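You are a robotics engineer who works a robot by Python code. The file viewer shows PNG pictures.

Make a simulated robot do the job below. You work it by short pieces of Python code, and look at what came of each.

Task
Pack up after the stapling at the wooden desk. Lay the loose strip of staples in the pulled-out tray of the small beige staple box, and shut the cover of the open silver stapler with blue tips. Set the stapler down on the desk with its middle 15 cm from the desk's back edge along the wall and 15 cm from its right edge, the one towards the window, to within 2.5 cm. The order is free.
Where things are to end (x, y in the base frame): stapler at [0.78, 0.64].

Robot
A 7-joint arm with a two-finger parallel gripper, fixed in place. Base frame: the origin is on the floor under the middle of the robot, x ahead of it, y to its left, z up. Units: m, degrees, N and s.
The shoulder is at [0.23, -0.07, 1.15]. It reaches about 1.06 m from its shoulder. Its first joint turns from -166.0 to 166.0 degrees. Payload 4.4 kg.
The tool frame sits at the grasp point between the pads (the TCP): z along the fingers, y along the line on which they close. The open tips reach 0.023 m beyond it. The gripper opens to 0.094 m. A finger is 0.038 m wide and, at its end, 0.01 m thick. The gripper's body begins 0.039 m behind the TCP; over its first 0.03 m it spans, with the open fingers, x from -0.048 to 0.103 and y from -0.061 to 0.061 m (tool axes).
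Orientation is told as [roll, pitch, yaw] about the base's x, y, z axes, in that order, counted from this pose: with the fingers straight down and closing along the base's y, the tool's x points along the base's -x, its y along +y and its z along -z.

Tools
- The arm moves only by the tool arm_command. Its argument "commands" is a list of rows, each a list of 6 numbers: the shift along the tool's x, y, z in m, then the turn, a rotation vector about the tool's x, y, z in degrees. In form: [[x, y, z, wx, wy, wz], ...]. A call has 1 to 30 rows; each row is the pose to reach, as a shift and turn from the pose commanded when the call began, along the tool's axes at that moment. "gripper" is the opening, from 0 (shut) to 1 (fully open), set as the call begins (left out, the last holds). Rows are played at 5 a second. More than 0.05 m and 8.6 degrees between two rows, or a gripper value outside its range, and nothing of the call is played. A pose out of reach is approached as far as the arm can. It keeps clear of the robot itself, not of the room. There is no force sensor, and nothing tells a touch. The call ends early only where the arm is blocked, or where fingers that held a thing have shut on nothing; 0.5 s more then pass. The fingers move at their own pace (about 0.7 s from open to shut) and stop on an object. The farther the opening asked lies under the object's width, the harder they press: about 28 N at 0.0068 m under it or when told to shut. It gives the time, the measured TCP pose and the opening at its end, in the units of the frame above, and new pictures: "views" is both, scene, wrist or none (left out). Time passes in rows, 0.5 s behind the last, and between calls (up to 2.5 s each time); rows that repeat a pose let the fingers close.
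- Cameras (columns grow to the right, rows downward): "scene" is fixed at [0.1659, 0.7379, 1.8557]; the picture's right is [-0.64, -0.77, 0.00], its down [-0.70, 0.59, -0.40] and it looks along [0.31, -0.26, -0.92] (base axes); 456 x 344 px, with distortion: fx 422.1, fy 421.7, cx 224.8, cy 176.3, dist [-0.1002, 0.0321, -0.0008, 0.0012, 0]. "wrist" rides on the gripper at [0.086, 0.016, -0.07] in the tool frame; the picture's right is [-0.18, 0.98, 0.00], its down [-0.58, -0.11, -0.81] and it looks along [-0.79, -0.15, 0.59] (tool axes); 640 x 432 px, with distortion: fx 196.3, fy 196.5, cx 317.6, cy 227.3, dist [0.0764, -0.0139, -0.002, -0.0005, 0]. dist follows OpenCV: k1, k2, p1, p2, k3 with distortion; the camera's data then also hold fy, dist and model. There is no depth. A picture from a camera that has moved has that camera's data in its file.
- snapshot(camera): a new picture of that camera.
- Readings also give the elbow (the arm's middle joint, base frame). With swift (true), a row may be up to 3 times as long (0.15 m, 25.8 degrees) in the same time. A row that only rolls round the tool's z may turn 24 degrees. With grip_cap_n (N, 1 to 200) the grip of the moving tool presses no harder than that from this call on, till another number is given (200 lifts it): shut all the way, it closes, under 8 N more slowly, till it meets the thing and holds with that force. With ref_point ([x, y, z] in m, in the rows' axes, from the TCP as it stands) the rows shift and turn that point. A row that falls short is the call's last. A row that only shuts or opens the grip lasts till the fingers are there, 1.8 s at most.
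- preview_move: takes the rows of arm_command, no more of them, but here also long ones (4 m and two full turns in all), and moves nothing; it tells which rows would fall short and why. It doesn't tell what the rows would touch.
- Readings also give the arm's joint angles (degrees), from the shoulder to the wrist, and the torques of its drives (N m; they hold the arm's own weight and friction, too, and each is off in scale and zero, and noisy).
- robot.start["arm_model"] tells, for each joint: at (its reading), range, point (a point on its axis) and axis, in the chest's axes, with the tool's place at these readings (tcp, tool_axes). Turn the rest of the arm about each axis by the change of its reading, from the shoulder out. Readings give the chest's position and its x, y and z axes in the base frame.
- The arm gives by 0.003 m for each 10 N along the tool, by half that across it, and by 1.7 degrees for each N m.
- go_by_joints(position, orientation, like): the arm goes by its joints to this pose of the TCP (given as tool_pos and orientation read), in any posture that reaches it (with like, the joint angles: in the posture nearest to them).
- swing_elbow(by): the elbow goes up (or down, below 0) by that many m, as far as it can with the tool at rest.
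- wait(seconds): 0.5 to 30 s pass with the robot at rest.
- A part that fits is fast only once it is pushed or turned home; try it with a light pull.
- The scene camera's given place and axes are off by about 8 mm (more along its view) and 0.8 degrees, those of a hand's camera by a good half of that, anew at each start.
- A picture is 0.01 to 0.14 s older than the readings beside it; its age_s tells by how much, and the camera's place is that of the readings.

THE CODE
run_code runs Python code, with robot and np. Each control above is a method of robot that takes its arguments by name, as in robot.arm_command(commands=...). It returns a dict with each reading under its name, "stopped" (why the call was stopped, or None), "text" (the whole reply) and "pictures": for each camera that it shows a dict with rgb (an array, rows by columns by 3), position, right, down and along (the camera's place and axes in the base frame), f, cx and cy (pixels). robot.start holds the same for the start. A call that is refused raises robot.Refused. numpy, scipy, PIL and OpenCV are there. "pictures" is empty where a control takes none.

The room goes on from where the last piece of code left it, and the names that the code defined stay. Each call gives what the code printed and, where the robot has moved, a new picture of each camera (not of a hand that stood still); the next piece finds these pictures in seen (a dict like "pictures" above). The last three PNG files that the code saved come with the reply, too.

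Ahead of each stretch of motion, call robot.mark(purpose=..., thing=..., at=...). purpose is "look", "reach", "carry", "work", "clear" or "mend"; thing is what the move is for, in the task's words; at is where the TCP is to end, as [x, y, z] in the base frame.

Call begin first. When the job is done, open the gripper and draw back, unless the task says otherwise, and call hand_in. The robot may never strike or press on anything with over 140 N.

Request:
begin()

```text
The code runs in /workdir/runs/start0.
t: 0.0
tool_pos: [-0.0024, 0.6198, 0.988]
orientation: [0.0, 0.0, 0.0]
width: 0.0941
joint angles: [-90.0, 55.5, 31.7, 80.3, -32.6, 53.3, 130.2]
joint torques: [0.43, -44.56, 9.32, -8.81, 0.4, -0.23, 0.34]
elbow: [0.2086, 0.3351, 1.3861]
chest position: [0.2297, 0.0014, 1.1487]
chest axes: [[1.0, 0.0004, -0.0006], [-0.0004, 1.0, -0.001], [0.0006, 0.001, 1.0]]
at 0 s; pictures: scene, wrist
```

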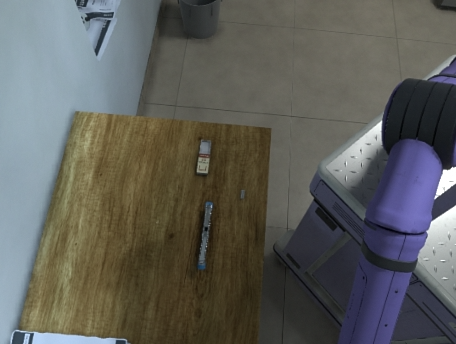

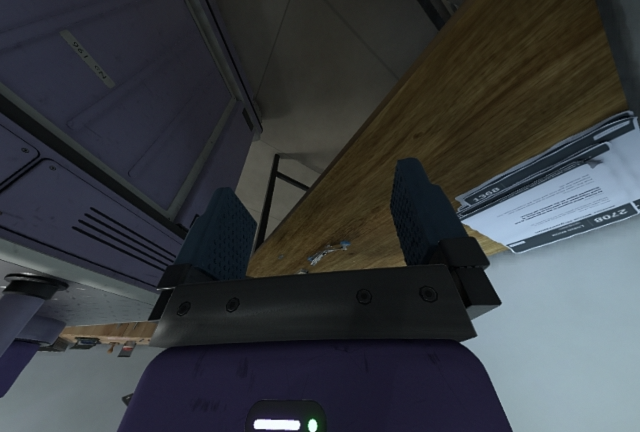

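```python
import cv2, numpy as np
from PIL import Image
s=robot.start
for k,v in s.items():
    if k!='pictures': print(k,':',v)
for n,p in s['pictures'].items():
    print(n,{k:v for k,v in p.items() if k!='rgb'})
def crop(p,x0,y0,x1,y1,sc,name):
    im=p['rgb'][y0:y1,x0:x1]
    im=cv2.resize(im,None,fx=sc,fy=sc,interpolation=cv2.INTER_CUBIC)
    Image.fromarray(im).save(name)
crop(s['pictures']['scene'],170,120,290,290,6,'a.png')
crop(s['pictures']['wrist'],260,210,400,290,7,'b.png')
crop(s['pictures']['scene'],0,0,456,344,2.5,'c.png')
```

```text
stopped : None
text : t: 0.0
tool_pos: [-0.0024, 0.6198, 0.988]
orientation: [0.0, 0.0, 0.0]
width: 0.0941
joint angles: [-90.0, 55.5, 31.7, 80.3, -32.6, 53.3, 130.2]
joint torques: [0.43, -44.56, 9.32, -8.81, 0.4, -0.23, 0.34]
elbow: [0.2086, 0.3351, 1.3861]
chest position: [0.2297, 0.0014, 1.1487]
chest axes: [[1.0, 0.0004, -0.0006], [-0.0004, 1.0, -0.001], [0.0006, 0.001, 1.0]]
t : 0.0
tool_pos : [-0.0024, 0.6198, 0.988]
orientation : [0.0, 0.0, 0.0]
width : 0.0941
joint angles : [-90.0, 55.5, 31.7, 80.3, -32.6, 53.3, 130.2]
joint torques : [0.43, -44.56, 9.32, -8.81, 0.4, -0.23, 0.34]
elbow : [0.2086, 0.3351, 1.3861]
chest position : [0.2297, 0.0014, 1.1487]
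chest axes : [[1.0, 0.0004, -0.0006], [-0.0004, 1.0, -0.001], [0.0006, 0.001, 1.0]]
arm_model : {'at': [-89.98, 55.49, 31.67, 80.35, -32.64, 53.33, 130.16], 'range': [[-164.0, 164.0], [-84.0, 118.0], [-147.0, 147.0], [2.0, 147.0], [-164.0, 164.0], [-115.0, 115.0], [-172.0, 172.0]], 'point': [[-0.0006, -0.071, -0.1596], [-0.0007, -0.0712, 0.0004], [-0.0007, 0.0441, 0.0798], [-0.0227, 0.3331, 0.2356], [-0.0875, 0.445, 0.1851], [-0.2329, 0.6178, 0.0174], [-0.2328, 0.6179, -0.0526]], 'axis': [[0.0006, 0.001, -1.0], [-1.0, 0.0003, -0.0006], [-0.0001, 0.8235, 0.5674], [-0.8515, -0.2976, 0.4318], [-0.517, 0.6143, -0.5961], [-0.7643, -0.6448, -0.0016], [0.0004, 0.002, -1.0]], 'slides': [False, False, False, False, False, False, False], 'tcp': [-0.2328, 0.6181, -0.1596], 'tool_axes': [[-1.0, 0.0001, -0.0004], [0.0001, 1.0, 0.002], [0.0004, 0.002, -1.0]]}
scene {'position': array([0.1659, 0.7379, 1.8557]), 'right': array([-0.6411, -0.7674,  0.    ]), 'down': array([-0.7031,  0.5874, -0.4008]), 'along': array([ 0.3076, -0.2569, -0.9162]), 'f': 422.1, 'cx': 224.8, 'cy': 176.3, 'fy': 421.7, 'dist': array([-0.1002,  0.0321, -0.0008,  0.0012,  0.    ]), 'model': 'radial', 'age_s': 0.071}
wrist {'position': array([-0.0882,  0.6368,  1.058 ]), 'right': array([ 1.836e-01,  9.830e-01, -3.000e-04]), 'down': array([ 0.5821, -0.1085,  0.8058]), 'along': array([ 0.792 , -0.1482, -0.5922]), 'f': 196.3, 'cx': 317.6, 'cy': 227.3, 'fy': 196.5, 'dist': array([ 0.0764, -0.0139, -0.002 , -0.0005,  0.    ]), 'model': 'radial', 'age_s': 0.033}
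at 0 s; pictures: a.png, b.png, c.png
```

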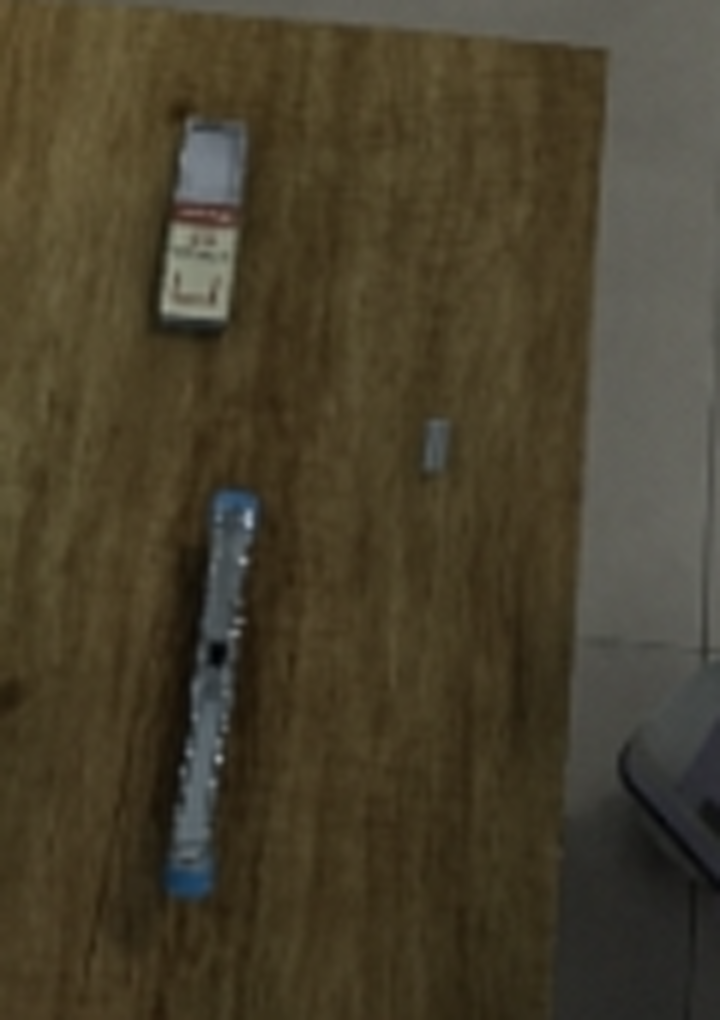

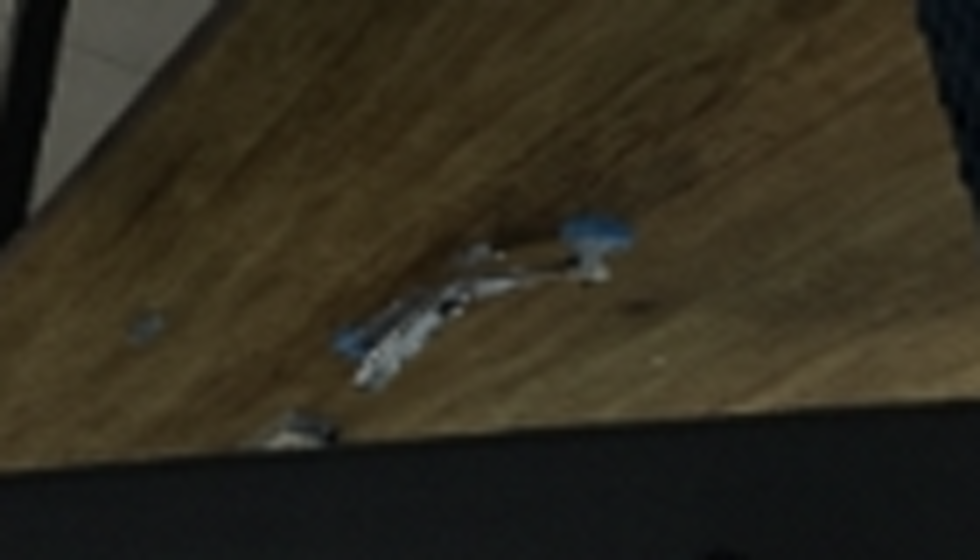

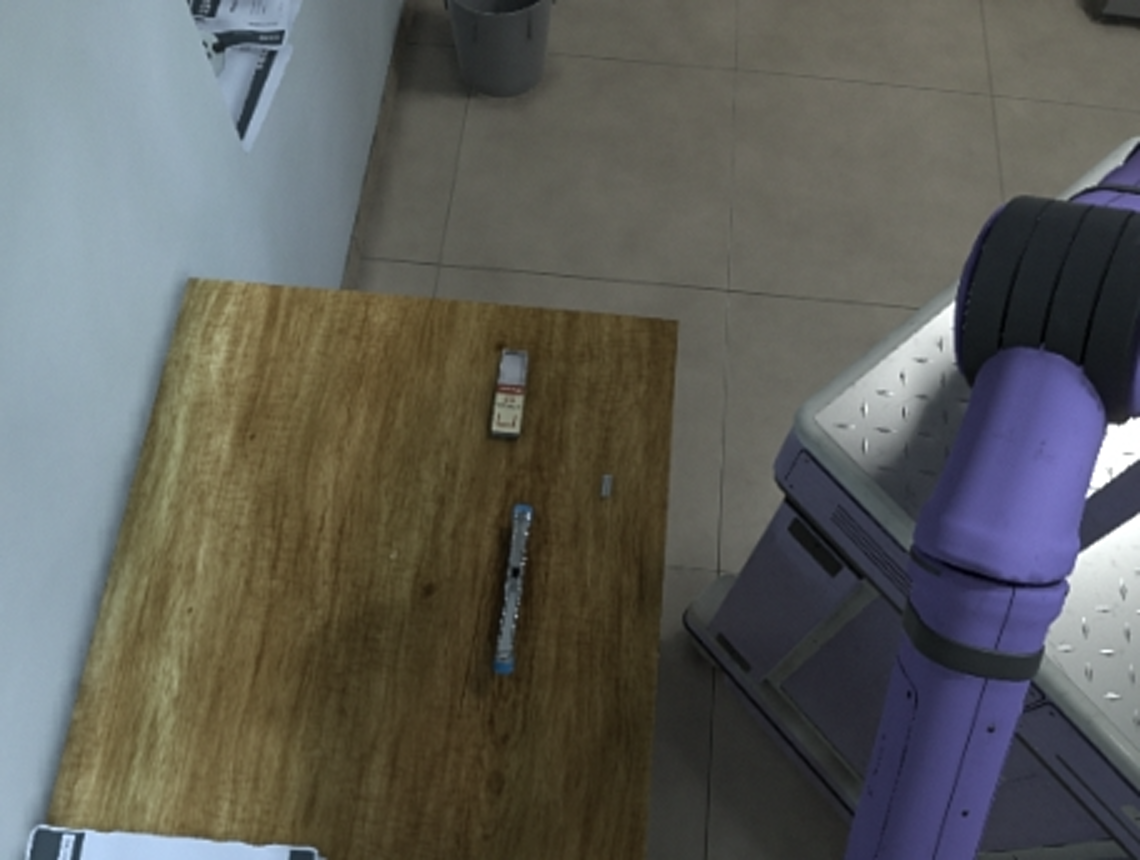

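```python
from scipy.spatial.transform import Rotation as Rot
def KD(p):
    return np.array([[p['f'],0,p['cx']],[0,p['fy'],p['cy']],[0,0,1.]]), np.array(p['dist'],float)
def camR(p):
    R=np.stack([p['right'],p['down'],p['along']],1)
    u,_,vt=np.linalg.svd(R); return u@vt
def ray(p,uv):
    K,D=KD(p)
    q=cv2.undistortPointsIter(np.array([[uv]],float),K,D,None,None,(cv2.TERM_CRITERIA_COUNT|cv2.TERM_CRITERIA_EPS,100,1e-9))[0,0]
    d=camR(p)@np.array([q[0],q[1],1.]); return np.array(p['position'],float),d/np.linalg.norm(d)
def onz(p,uv,z):
    o,d=ray(p,uv); return o+d*(z-o[2])/d[2]
def proj(p,X):
    K,D=KD(p); X=np.atleast_2d(np.array(X,float))
    Xc=(X-p['position'])@camR(p)
    return cv2.projectPoints(Xc,np.zeros(3),np.zeros(3),K,D)[0][:,0]
def tri(obs):
    A=np.zeros((3,3));b=np.zeros(3);rs=[ray(p,uv) for p,uv in obs]
    for o,d in rs:
        M=np.eye(3)-np.outer(d,d);A+=M;b+=M@o
    X=np.linalg.solve(A,b)
    return X,[round(float(np.linalg.norm(np.cross(X-o,d))),4) for o,d in rs]
np.set_printoptions(precision=4,suppress=True)
S0=s['pictures']['scene'];W0=s['pictures']['wrist']
def cs(u,v): return (170+(u+.5)/6-.5,120+(v+.5)/6-.5)
def cw(u,v): return (260+(u+.5)/7-.5,210+(v+.5)/7-.5)
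print('strip',tri([(S0,cs(436,447)),(W0,cw(146,326))]))
print('cover tip',tri([(S0,cs(188,885)),(W0,cw(598,232))]))
print('base tip',tri([(S0,cs(236,497)),(W0,cw(350,345))]))
print('black',tri([(S0,cs(217,655)),(W0,cw(450,303))]))
for z in (0.72,0.75):
    print(z)
    for n,uv in dict(cornerBack=(75.5,111),cornerFront=(271,128),front2=(258,343),back2=(20,330),strip=cs(436,447),boxa=cs(215,120),boxb=cs(193,325),st1=cs(236,490),st2=cs(188,897)).items():
        print(n,onz(S0,uv,z))
im=W0['rgb'][::-1,::-1]
im=(255*(im/255.)**0.6).astype(np.uint8)
Image.fromarray(cv2.resize(im,None,fx=2,fy=2,interpolation=cv2.INTER_CUBIC)).save('a.png')
```

```text
strip (array([0.4626, 0.4167, 0.7478]), [0.0079, 0.0079])
cover tip (array([0.3733, 0.6357, 0.7741]), [0.0094, 0.0094])
base tip (array([0.5055, 0.5047, 0.7444]), [0.0069, 0.0069])
black (array([0.4485, 0.5625, 0.7579]), [0.0061, 0.0061])
0.72
cornerBack [1.0291 0.6402 0.72  ]
cornerFront [0.5809 0.2048 0.72  ]
front2 [0.1383 0.6515 0.72  ]
back2 [0.5536 1.1126 0.72  ]
strip [0.4719 0.4167 0.72  ]
boxa [0.6792 0.3863 0.72  ]
boxb [0.597  0.4663 0.72  ]
st1 [0.5164 0.5044 0.72  ]
st2 [0.3789 0.6439 0.72  ]
0.75
cornerBack [1.0063 0.6427 0.75  ]
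cornerFront [0.5699 0.2189 0.75  ]
front2 [0.139  0.6537 0.75  ]
back2 [0.5434 1.1027 0.75  ]
strip [0.4638 0.4252 0.75  ]
boxa [0.6657 0.3956 0.75  ]
boxb [0.5856 0.4734 0.75  ]
st1 [0.5072 0.5106 0.75  ]
st2 [0.3733 0.6463 0.75  ]
at 0 s; pictures: a.png
```

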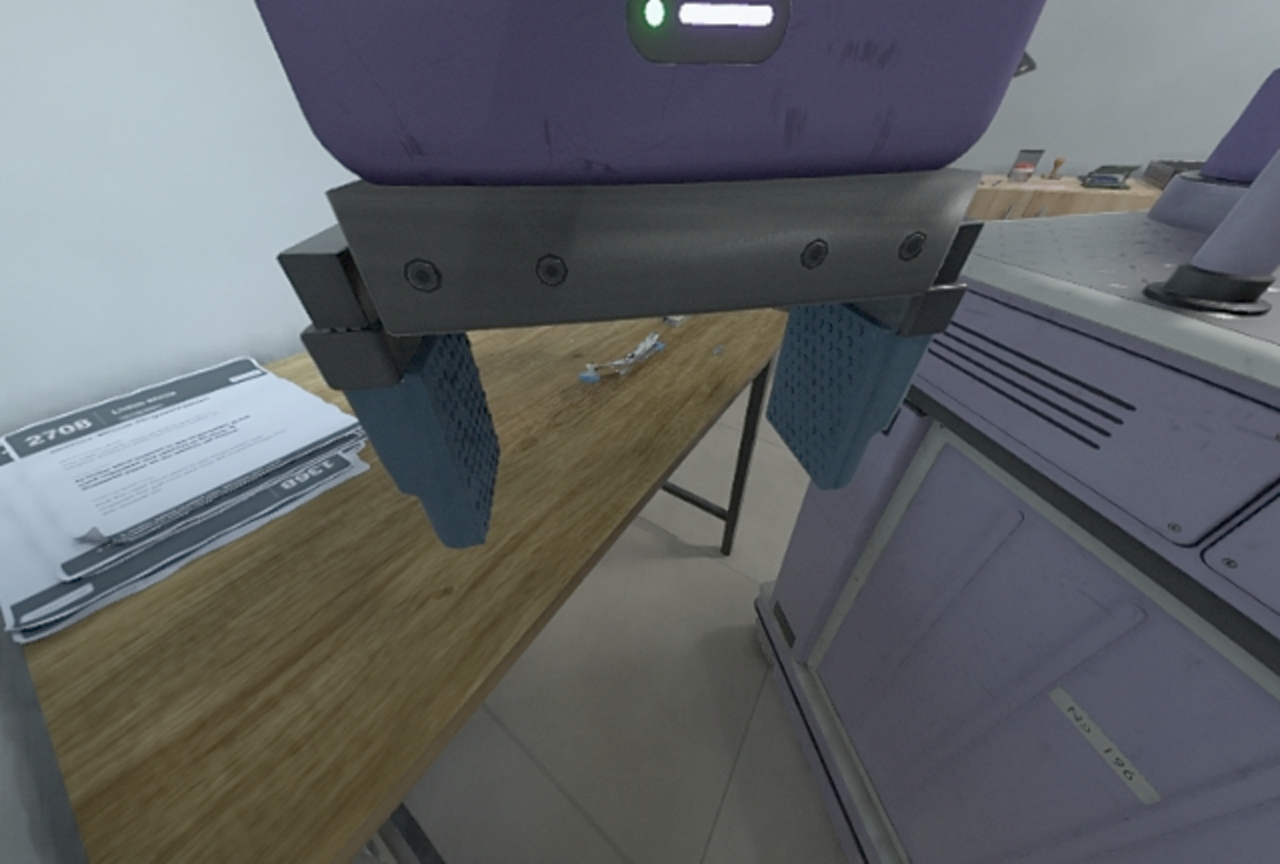

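```python
from scipy.spatial.transform import Slerp
R0=np.diag([-1.,1,-1])
def Rof(rpy): return Rot.from_euler('xyz',rpy,degrees=True).as_matrix()@R0
def rpyof(R): return Rot.from_matrix(R@R0.T).as_euler('xyz',degrees=True)
cmd={'p':np.array(s['tool_pos']),'R':Rof(s['orientation'])}
U=np.array([1,-1,0])/2**.5;V=np.array([1,1,0])/2**.5;Z=np.array([0,0,1.])
def uvz(u,v,z): return u*U+v*V+z*Z
def touv(X): X=np.array(X); return np.stack([X@U,X@V,X@Z],-1)
def rows_of(poses):
    return [list(map(float,np.r_[cmd['R'].T@(p-cmd['p']),Rot.from_matrix(cmd['R'].T@R).as_rotvec(degrees=True)])) for p,R in poses]
def path(wps,step=0.035,astep=7.0,ease=True):
    P=[cmd['p']]+[np.array(w[0],float) for w in wps];Rs=[cmd['R']]+[w[1] for w in wps]
    L=[0]
    for i in range(1,len(P)):
        a=np.degrees(Rot.from_matrix(Rs[i-1].T@Rs[i]).magnitude())
        L.append(L[-1]+max(np.linalg.norm(P[i]-P[i-1])/step,a/astep,1e-6))
    L=np.array(L);n=max(1,int(np.ceil(L[-1]+(1 if ease and L[-1]>1 else 0))))
    w=np.ones(n)
    if ease and n>2: w[0]=w[-1]=0.5
    ts=np.minimum(np.cumsum(w)/w.sum()*L[-1],L[-1])
    sl=Slerp(L,Rot.from_matrix(np.array(Rs)));P=np.array(P)
    return [(np.array([np.interp(t,L,P[:,k]) for k in range(3)]),sl(t).as_matrix()) for t in ts]
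log=[];pics=[]
def play(poses,**kw):
    r=robot.arm_command(commands=rows_of(poses),**kw)
    cmd['p'],cmd['R']=poses[-1][0].copy(),poses[-1][1].copy()
    log.append(r)
    if 'wrist' in r['pictures']: pics.append(r['pictures']['wrist'])
    print('stopped',r['stopped'],'t',r['t'],'pos',r['tool_pos'],'uvz',touv(r['tool_pos']),'err',np.array(r['tool_pos'])-cmd['p'],'ori',r['orientation'],'w',r['width'],'\n q',r['joint angles'],'tau',r['joint torques'],'elbow',r['elbow'])
    if r['stopped']: print(r['text'])
    return r
def prev(poses): print(robot.preview_move(commands=rows_of(poses))['text'])
def show(p,name,box=None,sc=2,g=0.65,flip=False,pts=None):
    im=p['rgb']
    x0,y0,x1,y1=box or (0,0,im.shape[1],im.shape[0])
    im=(255*(im[y0:y1,x0:x1]/255.)**g).astype(np.uint8)
    im=cv2.resize(im,None,fx=sc,fy=sc,interpolation=cv2.INTER_CUBIC)
    if pts is not None:
        for q in proj(p,pts):
            cv2.circle(im,(int(round((q[0]-x0+.5)*sc-.5)),int(round((q[1]-y0+.5)*sc-.5))),2,(255,0,0),-1)
    if flip: im=im[::-1,::-1]
    Image.fromarray(im).save(name)
for z in (0.9,0.95,0.99): print('pedestal corner',onz(S0,(316,168),z),touv(onz(S0,(316,168),z)))
prev([(uvz(-0.09,0.62,0.87),Rof([0,0,-45])),(uvz(0.03,0.625,0.78),Rof([0,0,-45])),(uvz(0.17,0.75,0.8),Rof([0,0,-45])),(np.array([0.78,0.64,0.78]),Rof([0,0,-45]))])
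```

```text
pedestal corner [0.3578 0.2802 0.9   ] [0.0549 0.4512 0.9   ]
pedestal corner [0.3478 0.3042 0.95  ] [0.0308 0.461  0.95  ]
pedestal corner [0.3397 0.3233 0.99  ] [0.0116 0.4689 0.99  ]
would fall short: row 4 (row 4: the arm is stretched; short by 0.035 m and 0.0 degrees; no clear posture reaches the last pose from here)
at 0 s; pictures: scene, wrist
```

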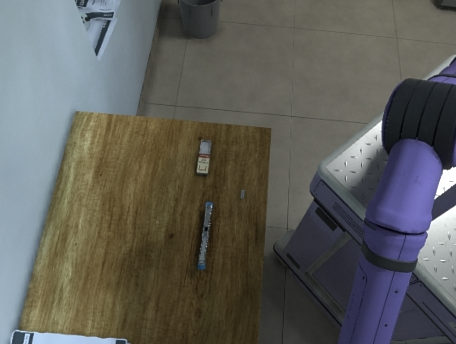

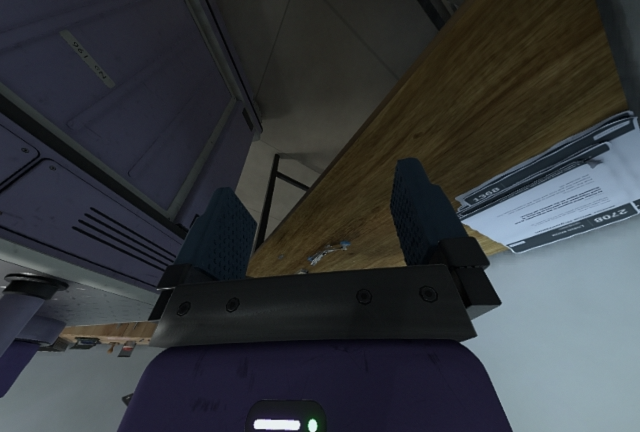

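```python
Rd=Rof([0,0,-45])
tgt=uvz(-0.06,0.62,0.84)
robot.mark(purpose='reach',thing='loose strip of staples',at=[0.463,0.42,0.772])
r=play(path([(tgt,Rd)],step=0.045),views='both')
W1=r['pictures']['wrist'];S1=r['pictures']['scene']
show(W1,'a.png',flip=True)
```

```text
stopped None t 3.5 pos [0.3935, 0.4804, 0.8418] uvz [-0.0614  0.6179  0.8418] err [-0.0025 -0.0004  0.0018] ori [0.3, -0.1, -44.7] w 0.0941 
 q [-62.9, 54.1, 13.6, 107.7, -31.3, 21.5, 145.2] tau [1.45, -40.64, 5.1, -5.62, 0.31, -0.33, 0.29] elbow [0.4018, 0.2917, 1.3927]
at 3 s; pictures: scene, wrist, a.png
```

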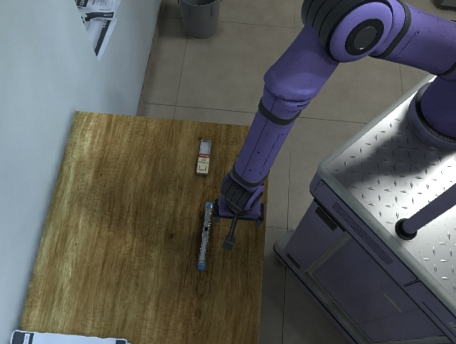

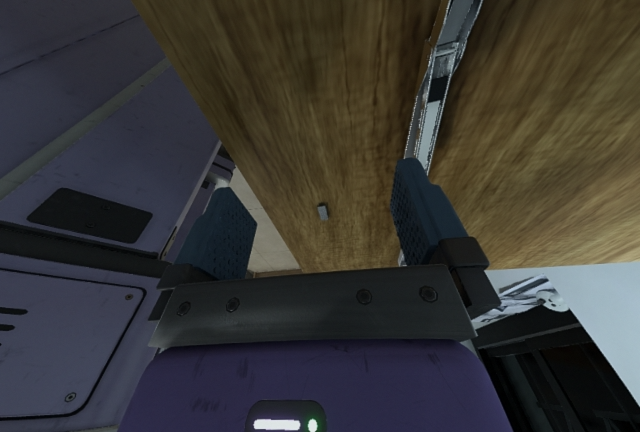

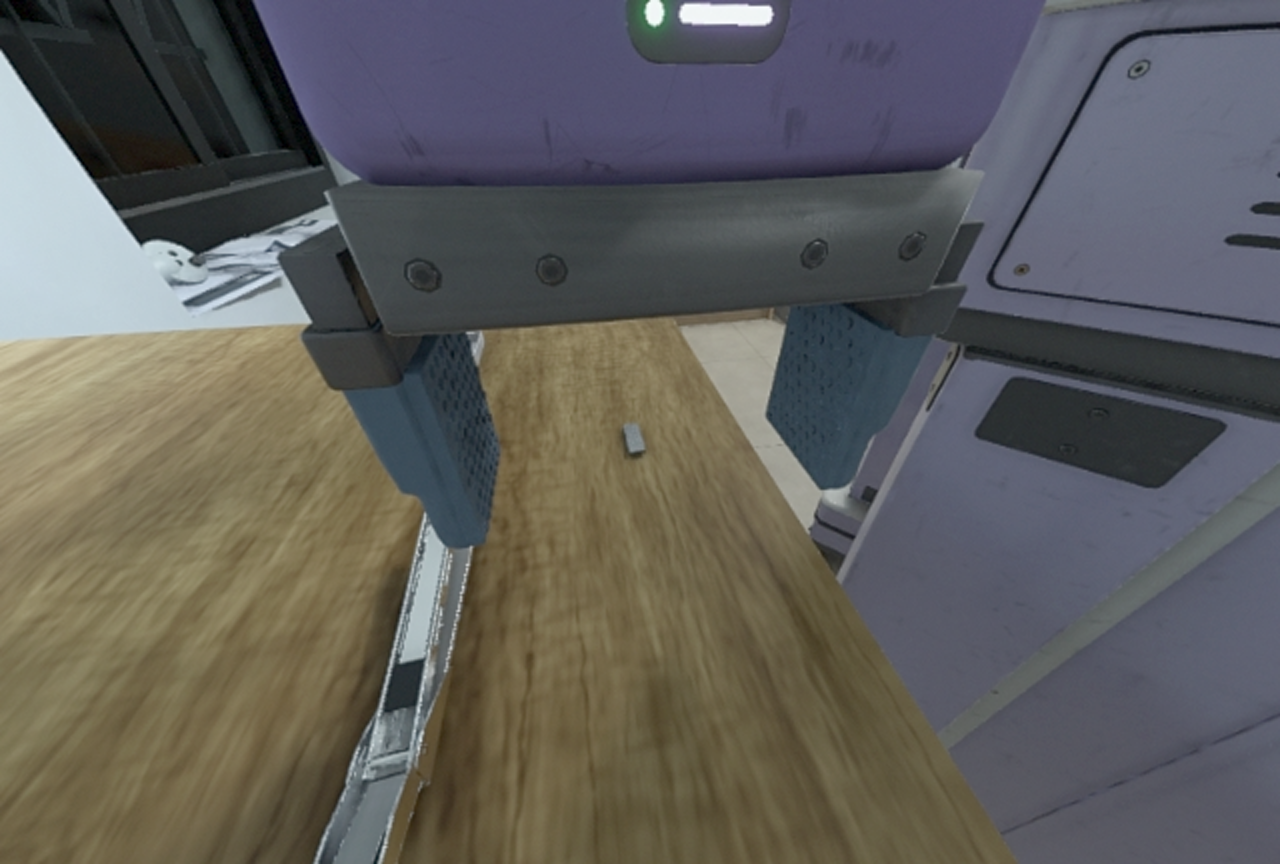

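```python
def snap(cam,n=4):
    ps=[robot.snapshot(camera=cam) for i in range(n)]
    p=dict(ps[-1]['pictures'][cam]); p['rgb']=np.mean([q['pictures'][cam]['rgb'] for q in ps],0).round().astype(np.uint8)
    p['r']={k:v for k,v in ps[-1].items() if k!='pictures'}
    return p
W1=snap('wrist');S1=snap('scene')
print(W1['r'],W1['position'])
show(W1,'a.png',box=(298,190,348,235),sc=16)
show(W1,'b.png',box=(380,0,510,180),sc=6)
show(S1,'c.png',box=(170,120,290,290),sc=6)
```

```text
{'stopped': None, 'text': 'taken', 'taken': ''} [0.3444 0.5532 0.9117]
at 3 s; pictures: a.png, b.png, c.png
```

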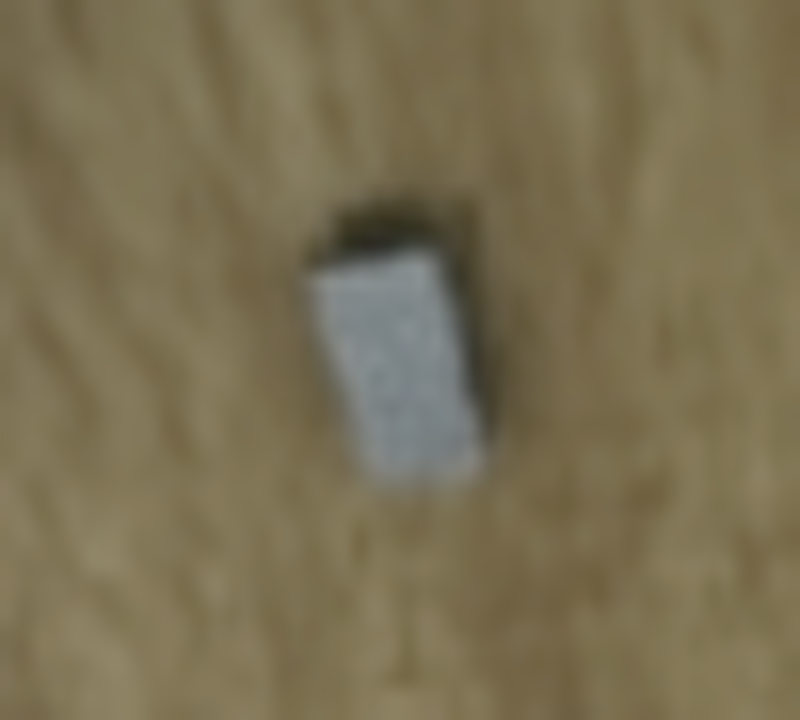

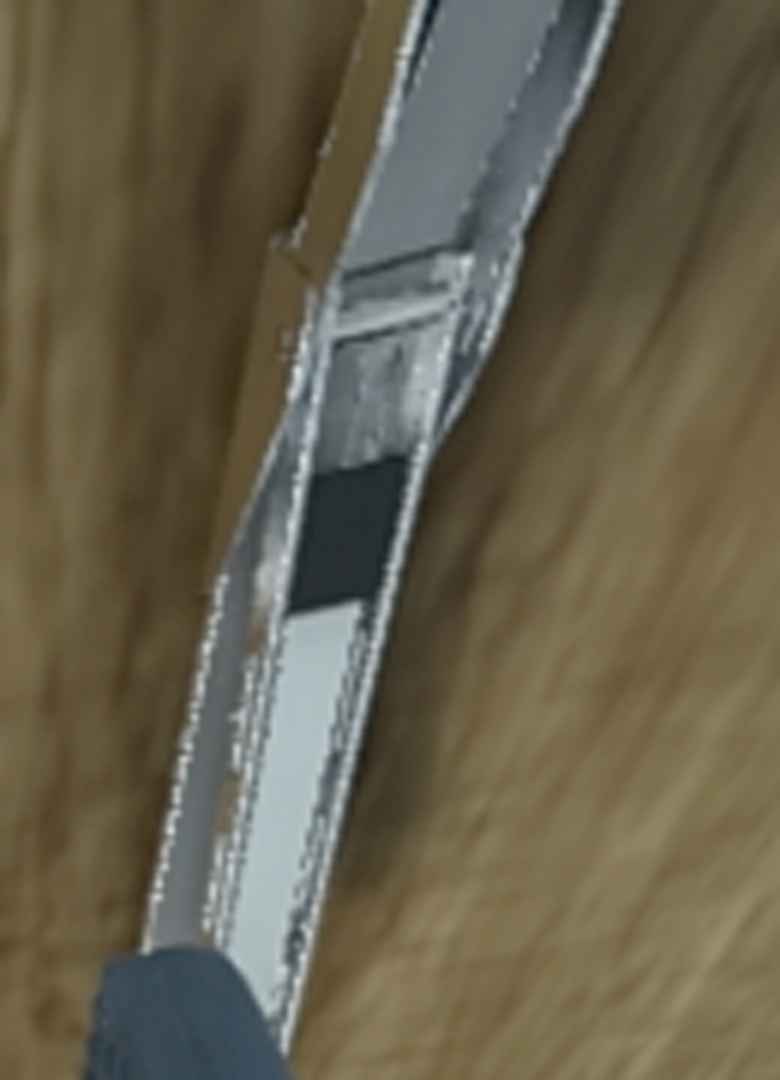

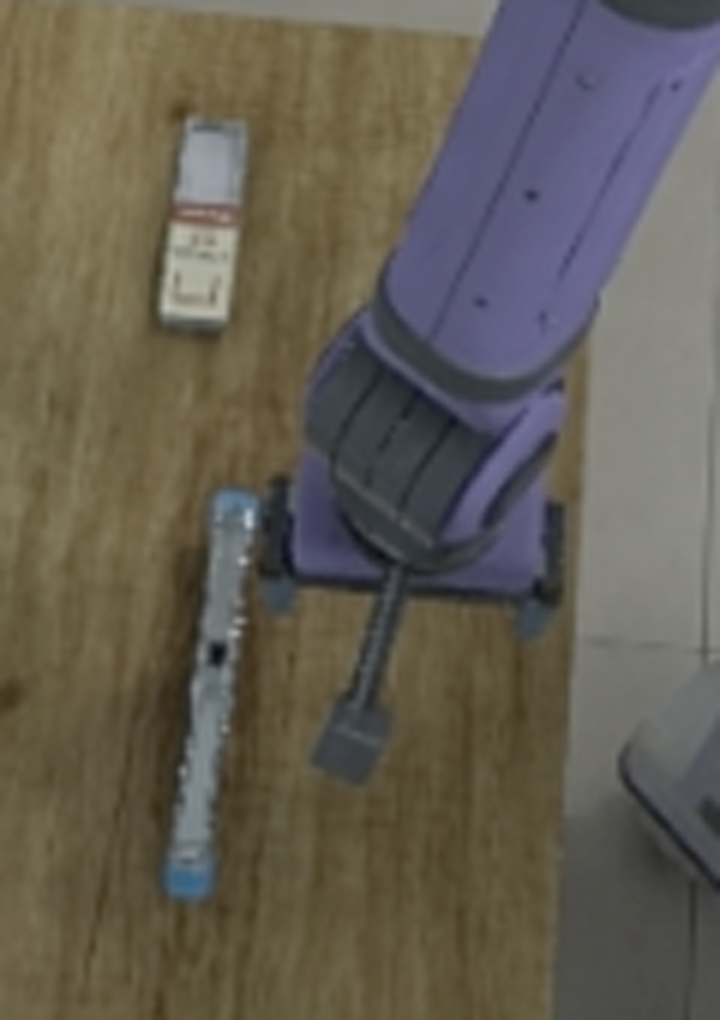

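```python
def px(box,sc): return lambda u,v:(box[0]+(u+.5)/sc-.5,box[1]+(v+.5)/sc-.5)
c=px((298,190),16)
cor=[c(305,272),c(438,248),c(490,472),c(368,492)]
cen=np.mean(cor,0)
X,e=tri([(W1,cen),(S0,cs(436,447))]);print(touv(X),e)
X,e=tri([(W1,cen),(W0,cw(146,328))]);print(touv(X),e)
for z in (0.745,0.755,0.765):
    print(z,touv([onz(W1,q,z) for q in cor]))
def ortho(p,z,u0,u1,v0,v1,res=0.001):
    us=np.arange(u0,u1,res);vs=np.arange(v1,v0,-res)
    uu,vv=np.meshgrid(us,vs)
    X=uu.reshape(-1,1)*U+vv.reshape(-1,1)*V+z*Z
    q=fproj(p,X).reshape(len(vs),len(us),2).astype(np.float32)
    return cv2.remap(p['rgb'],q[...,0],q[...,1],cv2.INTER_CUBIC)
def fproj(p,X):
    Xc=(np.atleast_2d(X)-p['position'])@camR(p)
    zz=np.maximum(Xc[:,2],1e-6)
    x=Xc[:,0]/zz;y=Xc[:,1]/zz;r2=x*x+y*y;k1,k2,p1,p2,k3=p['dist']
    f=1+k1*r2+k2*r2*r2
    q=np.stack([p['f']*(x*f+2*p1*x*y+p2*(r2+2*x*x))+p['cx'],p['fy']*(y*f+p1*(r2+2*y*y)+2*p2*x*y)+p['cy']],1)
    q[r2>4.5]=-100
    return q
ims=[ortho(p,0.75,-0.3,0.3,0.52,0.95) for p in (S0,W0,W1)]
im=np.vstack([np.hstack(ims[:2]),np.hstack([ims[2],ims[2]*0])])
Image.fromarray((255*(im/255.)**0.6).astype(np.uint8)).save('a.png')
```

```text
[0.0167 0.6198 0.7717] [0.0092, 0.0092]
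[0.0268 0.6098 0.7579] [0.0023, 0.0023]
0.745 [[0.0319 0.601  0.745 ]
 [0.0311 0.6116 0.745 ]
 [0.0592 0.6117 0.745 ]
 [0.06   0.6011 0.745 ]]
0.755 [[0.0211 0.603  0.755 ]
 [0.0204 0.613  0.755 ]
 [0.0468 0.6131 0.755 ]
 [0.0475 0.6031 0.755 ]]
0.765 [[0.0103 0.605  0.765 ]
 [0.0096 0.6144 0.765 ]
 [0.0344 0.6145 0.765 ]
 [0.0351 0.6052 0.765 ]]
at 3 s; pictures: a.png
```

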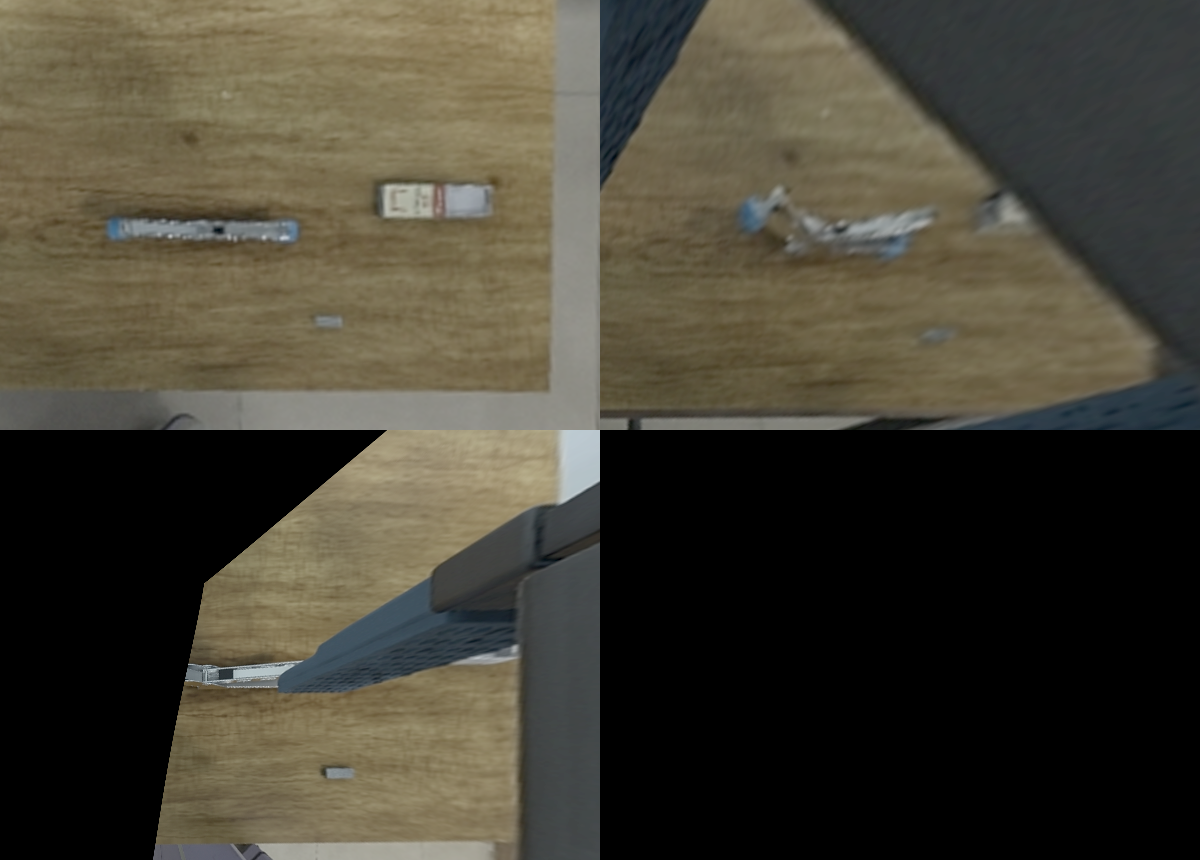

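```python
robot.mark(purpose='reach',thing='loose strip of staples',at=list(map(float,uvz(0.028,0.609,0.78))))
r=play(path([(uvz(0.027,0.609,0.812),Rd)],step=0.03),gripper=0.3)
W2=snap('wrist');S2=snap('scene');W2['rd']=r;W1['rd']=log[0];W0['rd']=s
show(W2,'a.png',flip=False)
```

```text
stopped None t 4.9 pos [0.449, 0.4117, 0.8149] uvz [0.0264 0.6086 0.8149] err [-0.0007  0.0002  0.0029] ori [0.0, 0.1, -44.8] w 0.0283 
 q [-58.1, 54.8, 9.2, 114.1, -33.5, 13.6, 141.0] tau [0.25, -38.69, 4.01, -3.58, 0.32, -0.25, 0.35] elbow [0.4367, 0.2795, 1.3825]
at 5 s; pictures: scene, wrist, a.png
```

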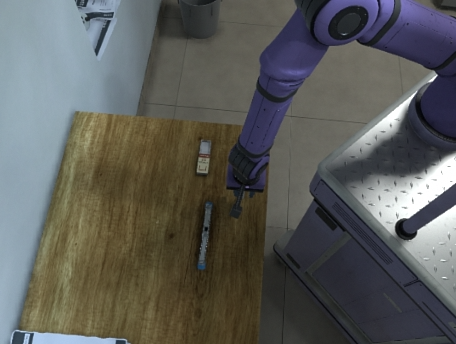

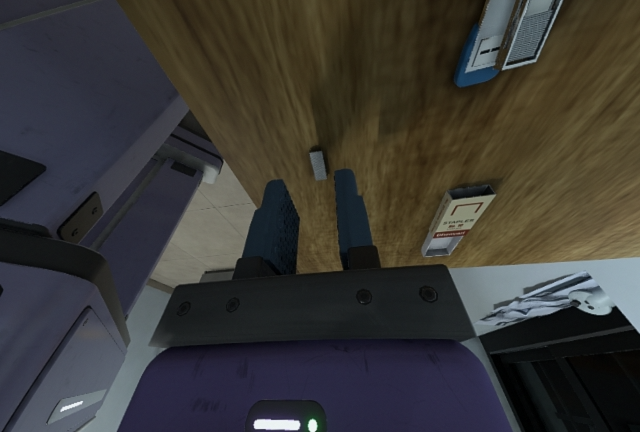

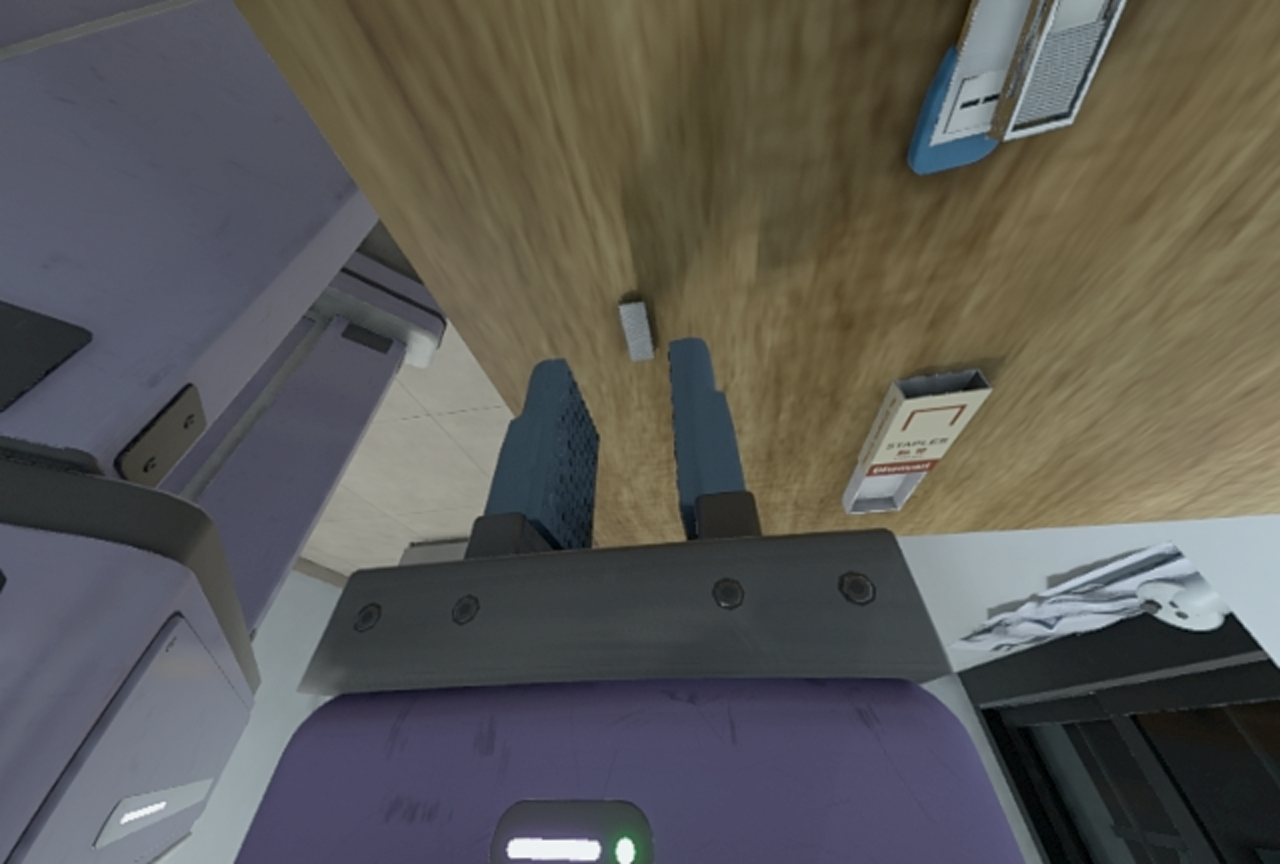

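```python
for W in (W0,W1,W2):
    R=Rof(W['rd']['orientation']);p=np.array(W['rd']['tool_pos'])
    print(R.T@(W['position']-p), (R.T@camR(W)).T.ravel())
def fingerpts(w):
    return np.array([[x,sy*(w/2+t),0.023] for x in (0.019,-0.019) for sy in (1,-1) for t in (0,0.01)])
def tw(W,P): return np.array(W['rd']['tool_pos'])+np.atleast_2d(P)@Rof(W['rd']['orientation']).T
show(W2,'a.png',box=(230,135,390,285),sc=7,g=0.5,pts=tw(W2,fingerpts(0.0283)))
show(W1,'b.png',box=(150,140,510,320),sc=4,g=0.5,pts=tw(W1,fingerpts(0.0941)))
show(W2,'c.png',box=(410,175,510,265),sc=11)
```

```text
[ 0.0858  0.017  -0.07  ] [-0.1836  0.983   0.0003 -0.5822 -0.1085 -0.8058 -0.7921 -0.1482  0.5922]
[ 0.086   0.0176 -0.07  ] [-0.1866  0.9824  0.0015 -0.5833 -0.1096 -0.8048 -0.7905 -0.1511  0.5935]
[ 0.0868  0.0159 -0.0686] [-0.1863  0.9825 -0.0006 -0.5818 -0.1108 -0.8057 -0.7917 -0.1497  0.5923]
at 5 s; pictures: a.png, b.png, c.png
```

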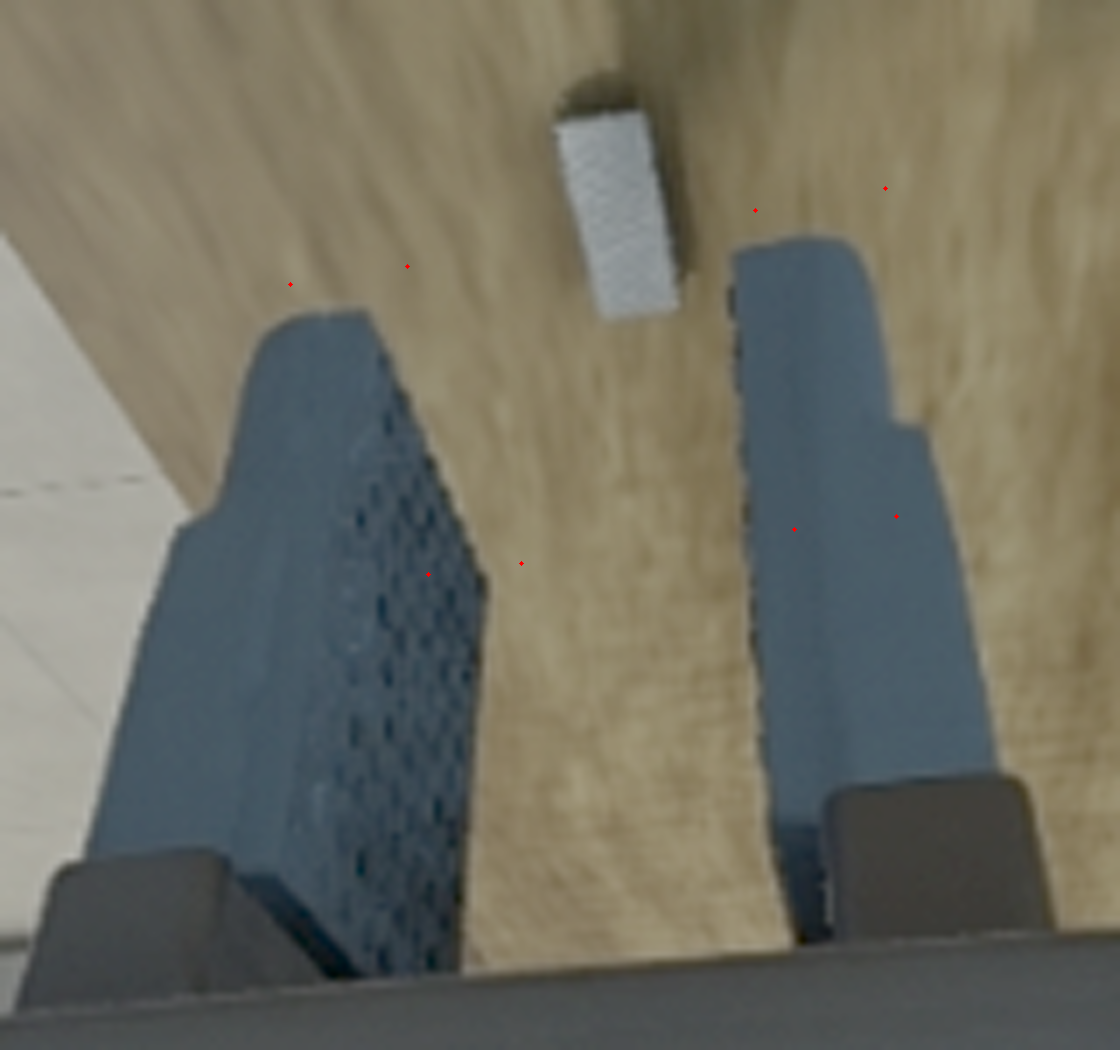

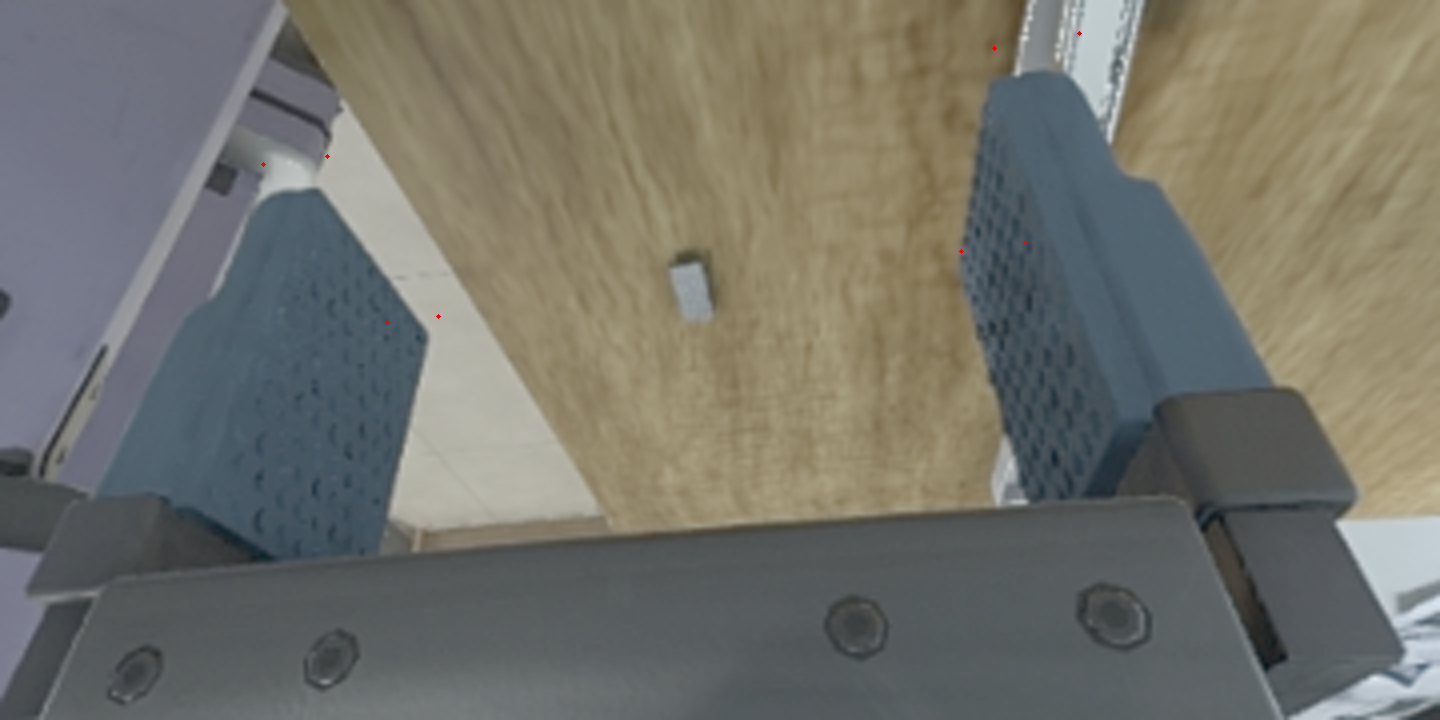

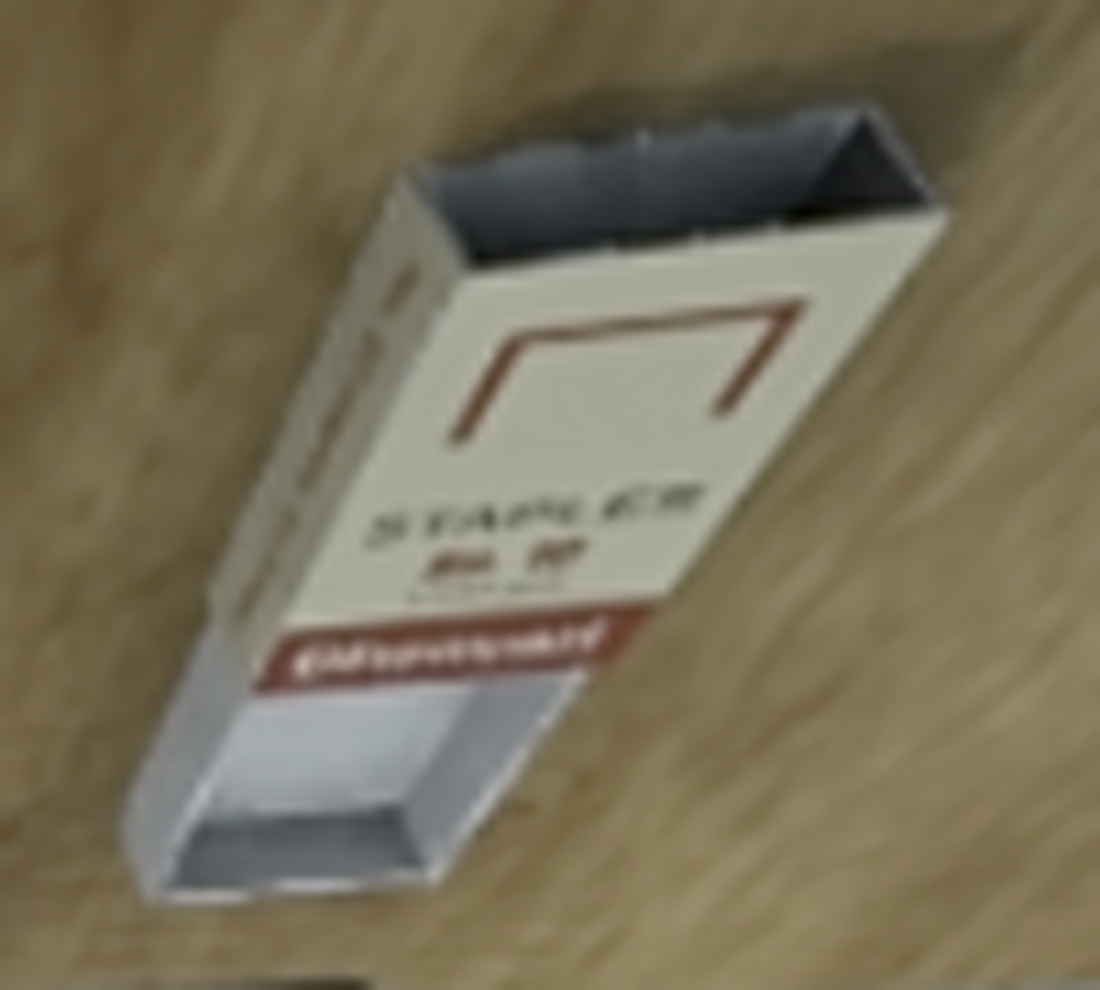

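```python
W=pics[0];R=Rof(log[0]['orientation']);print(R.T@(W['position']-np.array(log[0]['tool_pos'])),(R.T@camR(W)).T.ravel())
print(seen['wrist']['position'],W2['position'],pics[0]['position'],W1['position'])
def gray(im):
    g=im.astype(np.float32).mean(2); g=np.log(g+5)
    return cv2.GaussianBlur(g,(0,0),1.0)-cv2.GaussianBlur(g,(0,0),10)
def deskmask(p):
    im=cv2.GaussianBlur(p['rgb'].astype(np.float32),(0,0),1)
    m=((im[...,0]>im[...,2]*1.45)&(im[...,0]<im[...,1]*1.6)).astype(np.uint8)
    return cv2.erode(m,np.ones((5,5),np.uint8))
def match(A,B,z,u0,u1,v0,v1,res=0.0005,win=24,sr=20,stepn=24,th=0.6):
    a=gray(ortho(A,z,u0,u1,v0,v1,res));b=gray(ortho(B,z,u0,u1,v0,v1,res))
    ma=ortho(dict(A,rgb=deskmask(A)*255),z,u0,u1,v0,v1,res)>128;mb=ortho(dict(B,rgb=deskmask(B)*255),z,u0,u1,v0,v1,res)>128
    out=[]
    for i in range(win+sr,a.shape[0]-win-sr,stepn):
        for j in range(win+sr,a.shape[1]-win-sr,stepn):
            if not ma[i-win-6:i+win+7,j-win-6:j+win+7].all() or not mb[i-win-10:i+win+11,j-win-10:j+win+11].all(): continue
            c=cv2.matchTemplate(b[i-win-sr:i+win+sr+1,j-win-sr:j+win+sr+1],a[i-win:i+win+1,j-win:j+win+1],cv2.TM_CCOEFF_NORMED)
            y,x=np.unravel_index(c.argmax(),c.shape)
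            if c[y,x]<th or min(x,y)==0 or max(x,y)==2*sr: continue
            dx=.5*(c[y,x-1]-c[y,x+1])/(c[y,x-1]-2*c[y,x]+c[y,x+1]);dy=.5*(c[y-1,x]-c[y+1,x])/(c[y-1,x]-2*c[y,x]+c[y+1,x])
            Xa=uvz(u0+j*res,v1-i*res,z);Xb=uvz(u0+(j+x-sr+dx)*res,v1-(i+y-sr+dy)*res,z)
            out.append(np.r_[fproj(A,Xa)[0],fproj(B,Xb)[0],c[y,x],touv(Xa)[:2],touv(Xb-Xa)[:2]*1000])
    return np.array(out)
for z in (0.75,0.755,0.76):
    m=match(W1,W2,z,-0.06,0.2,0.53,0.9)
    print(z,len(m),np.median(m[:,7:],0),np.std(m[:,7:],0))
print(m[::4,4:])
```

```text
[ 0.086   0.0176 -0.07  ] [-0.1866  0.9824  0.0015 -0.5833 -0.1096 -0.8048 -0.7905 -0.1511  0.5935]
[0.3987 0.4841 0.8837] [0.3987 0.4841 0.8837] [0.3444 0.5532 0.9117] [0.3444 0.5532 0.9117]
0.75 54 [-0.891  -0.7162] [0.2966 0.1138]
0.755 50 [ 1.1717 -1.071 ] [0.4529 0.4847]
0.76 46 [ 3.4335 -1.6041] [0.9052 0.9563]
[[ 0.9683  0.166   0.866   1.0928 -4.6874]
 [ 0.9699  0.13    0.686   1.9192 -2.1508]
 [ 0.9874  0.082   0.674   2.5545 -1.9439]
 [ 0.9657  0.13    0.674   1.8744 -1.9499]
 [ 0.783   0.01    0.662   3.5283 -1.6719]
 [ 0.975   0.058   0.662   2.7483 -1.8012]
 [ 0.8939 -0.014   0.638   3.7295 -1.4178]
 [ 0.8497 -0.026   0.614   3.4546 -1.1231]
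 [ 0.9882 -0.026   0.59    4.0203 -0.9679]
 [ 0.9667  0.154   0.59    1.885  -1.    ]
 [ 0.9745 -0.002   0.578   3.9431 -0.8199]
 [ 0.9707 -0.002   0.566   3.6677 -0.6918]]
at 5 s; pictures: none, as the robot has not moved
```

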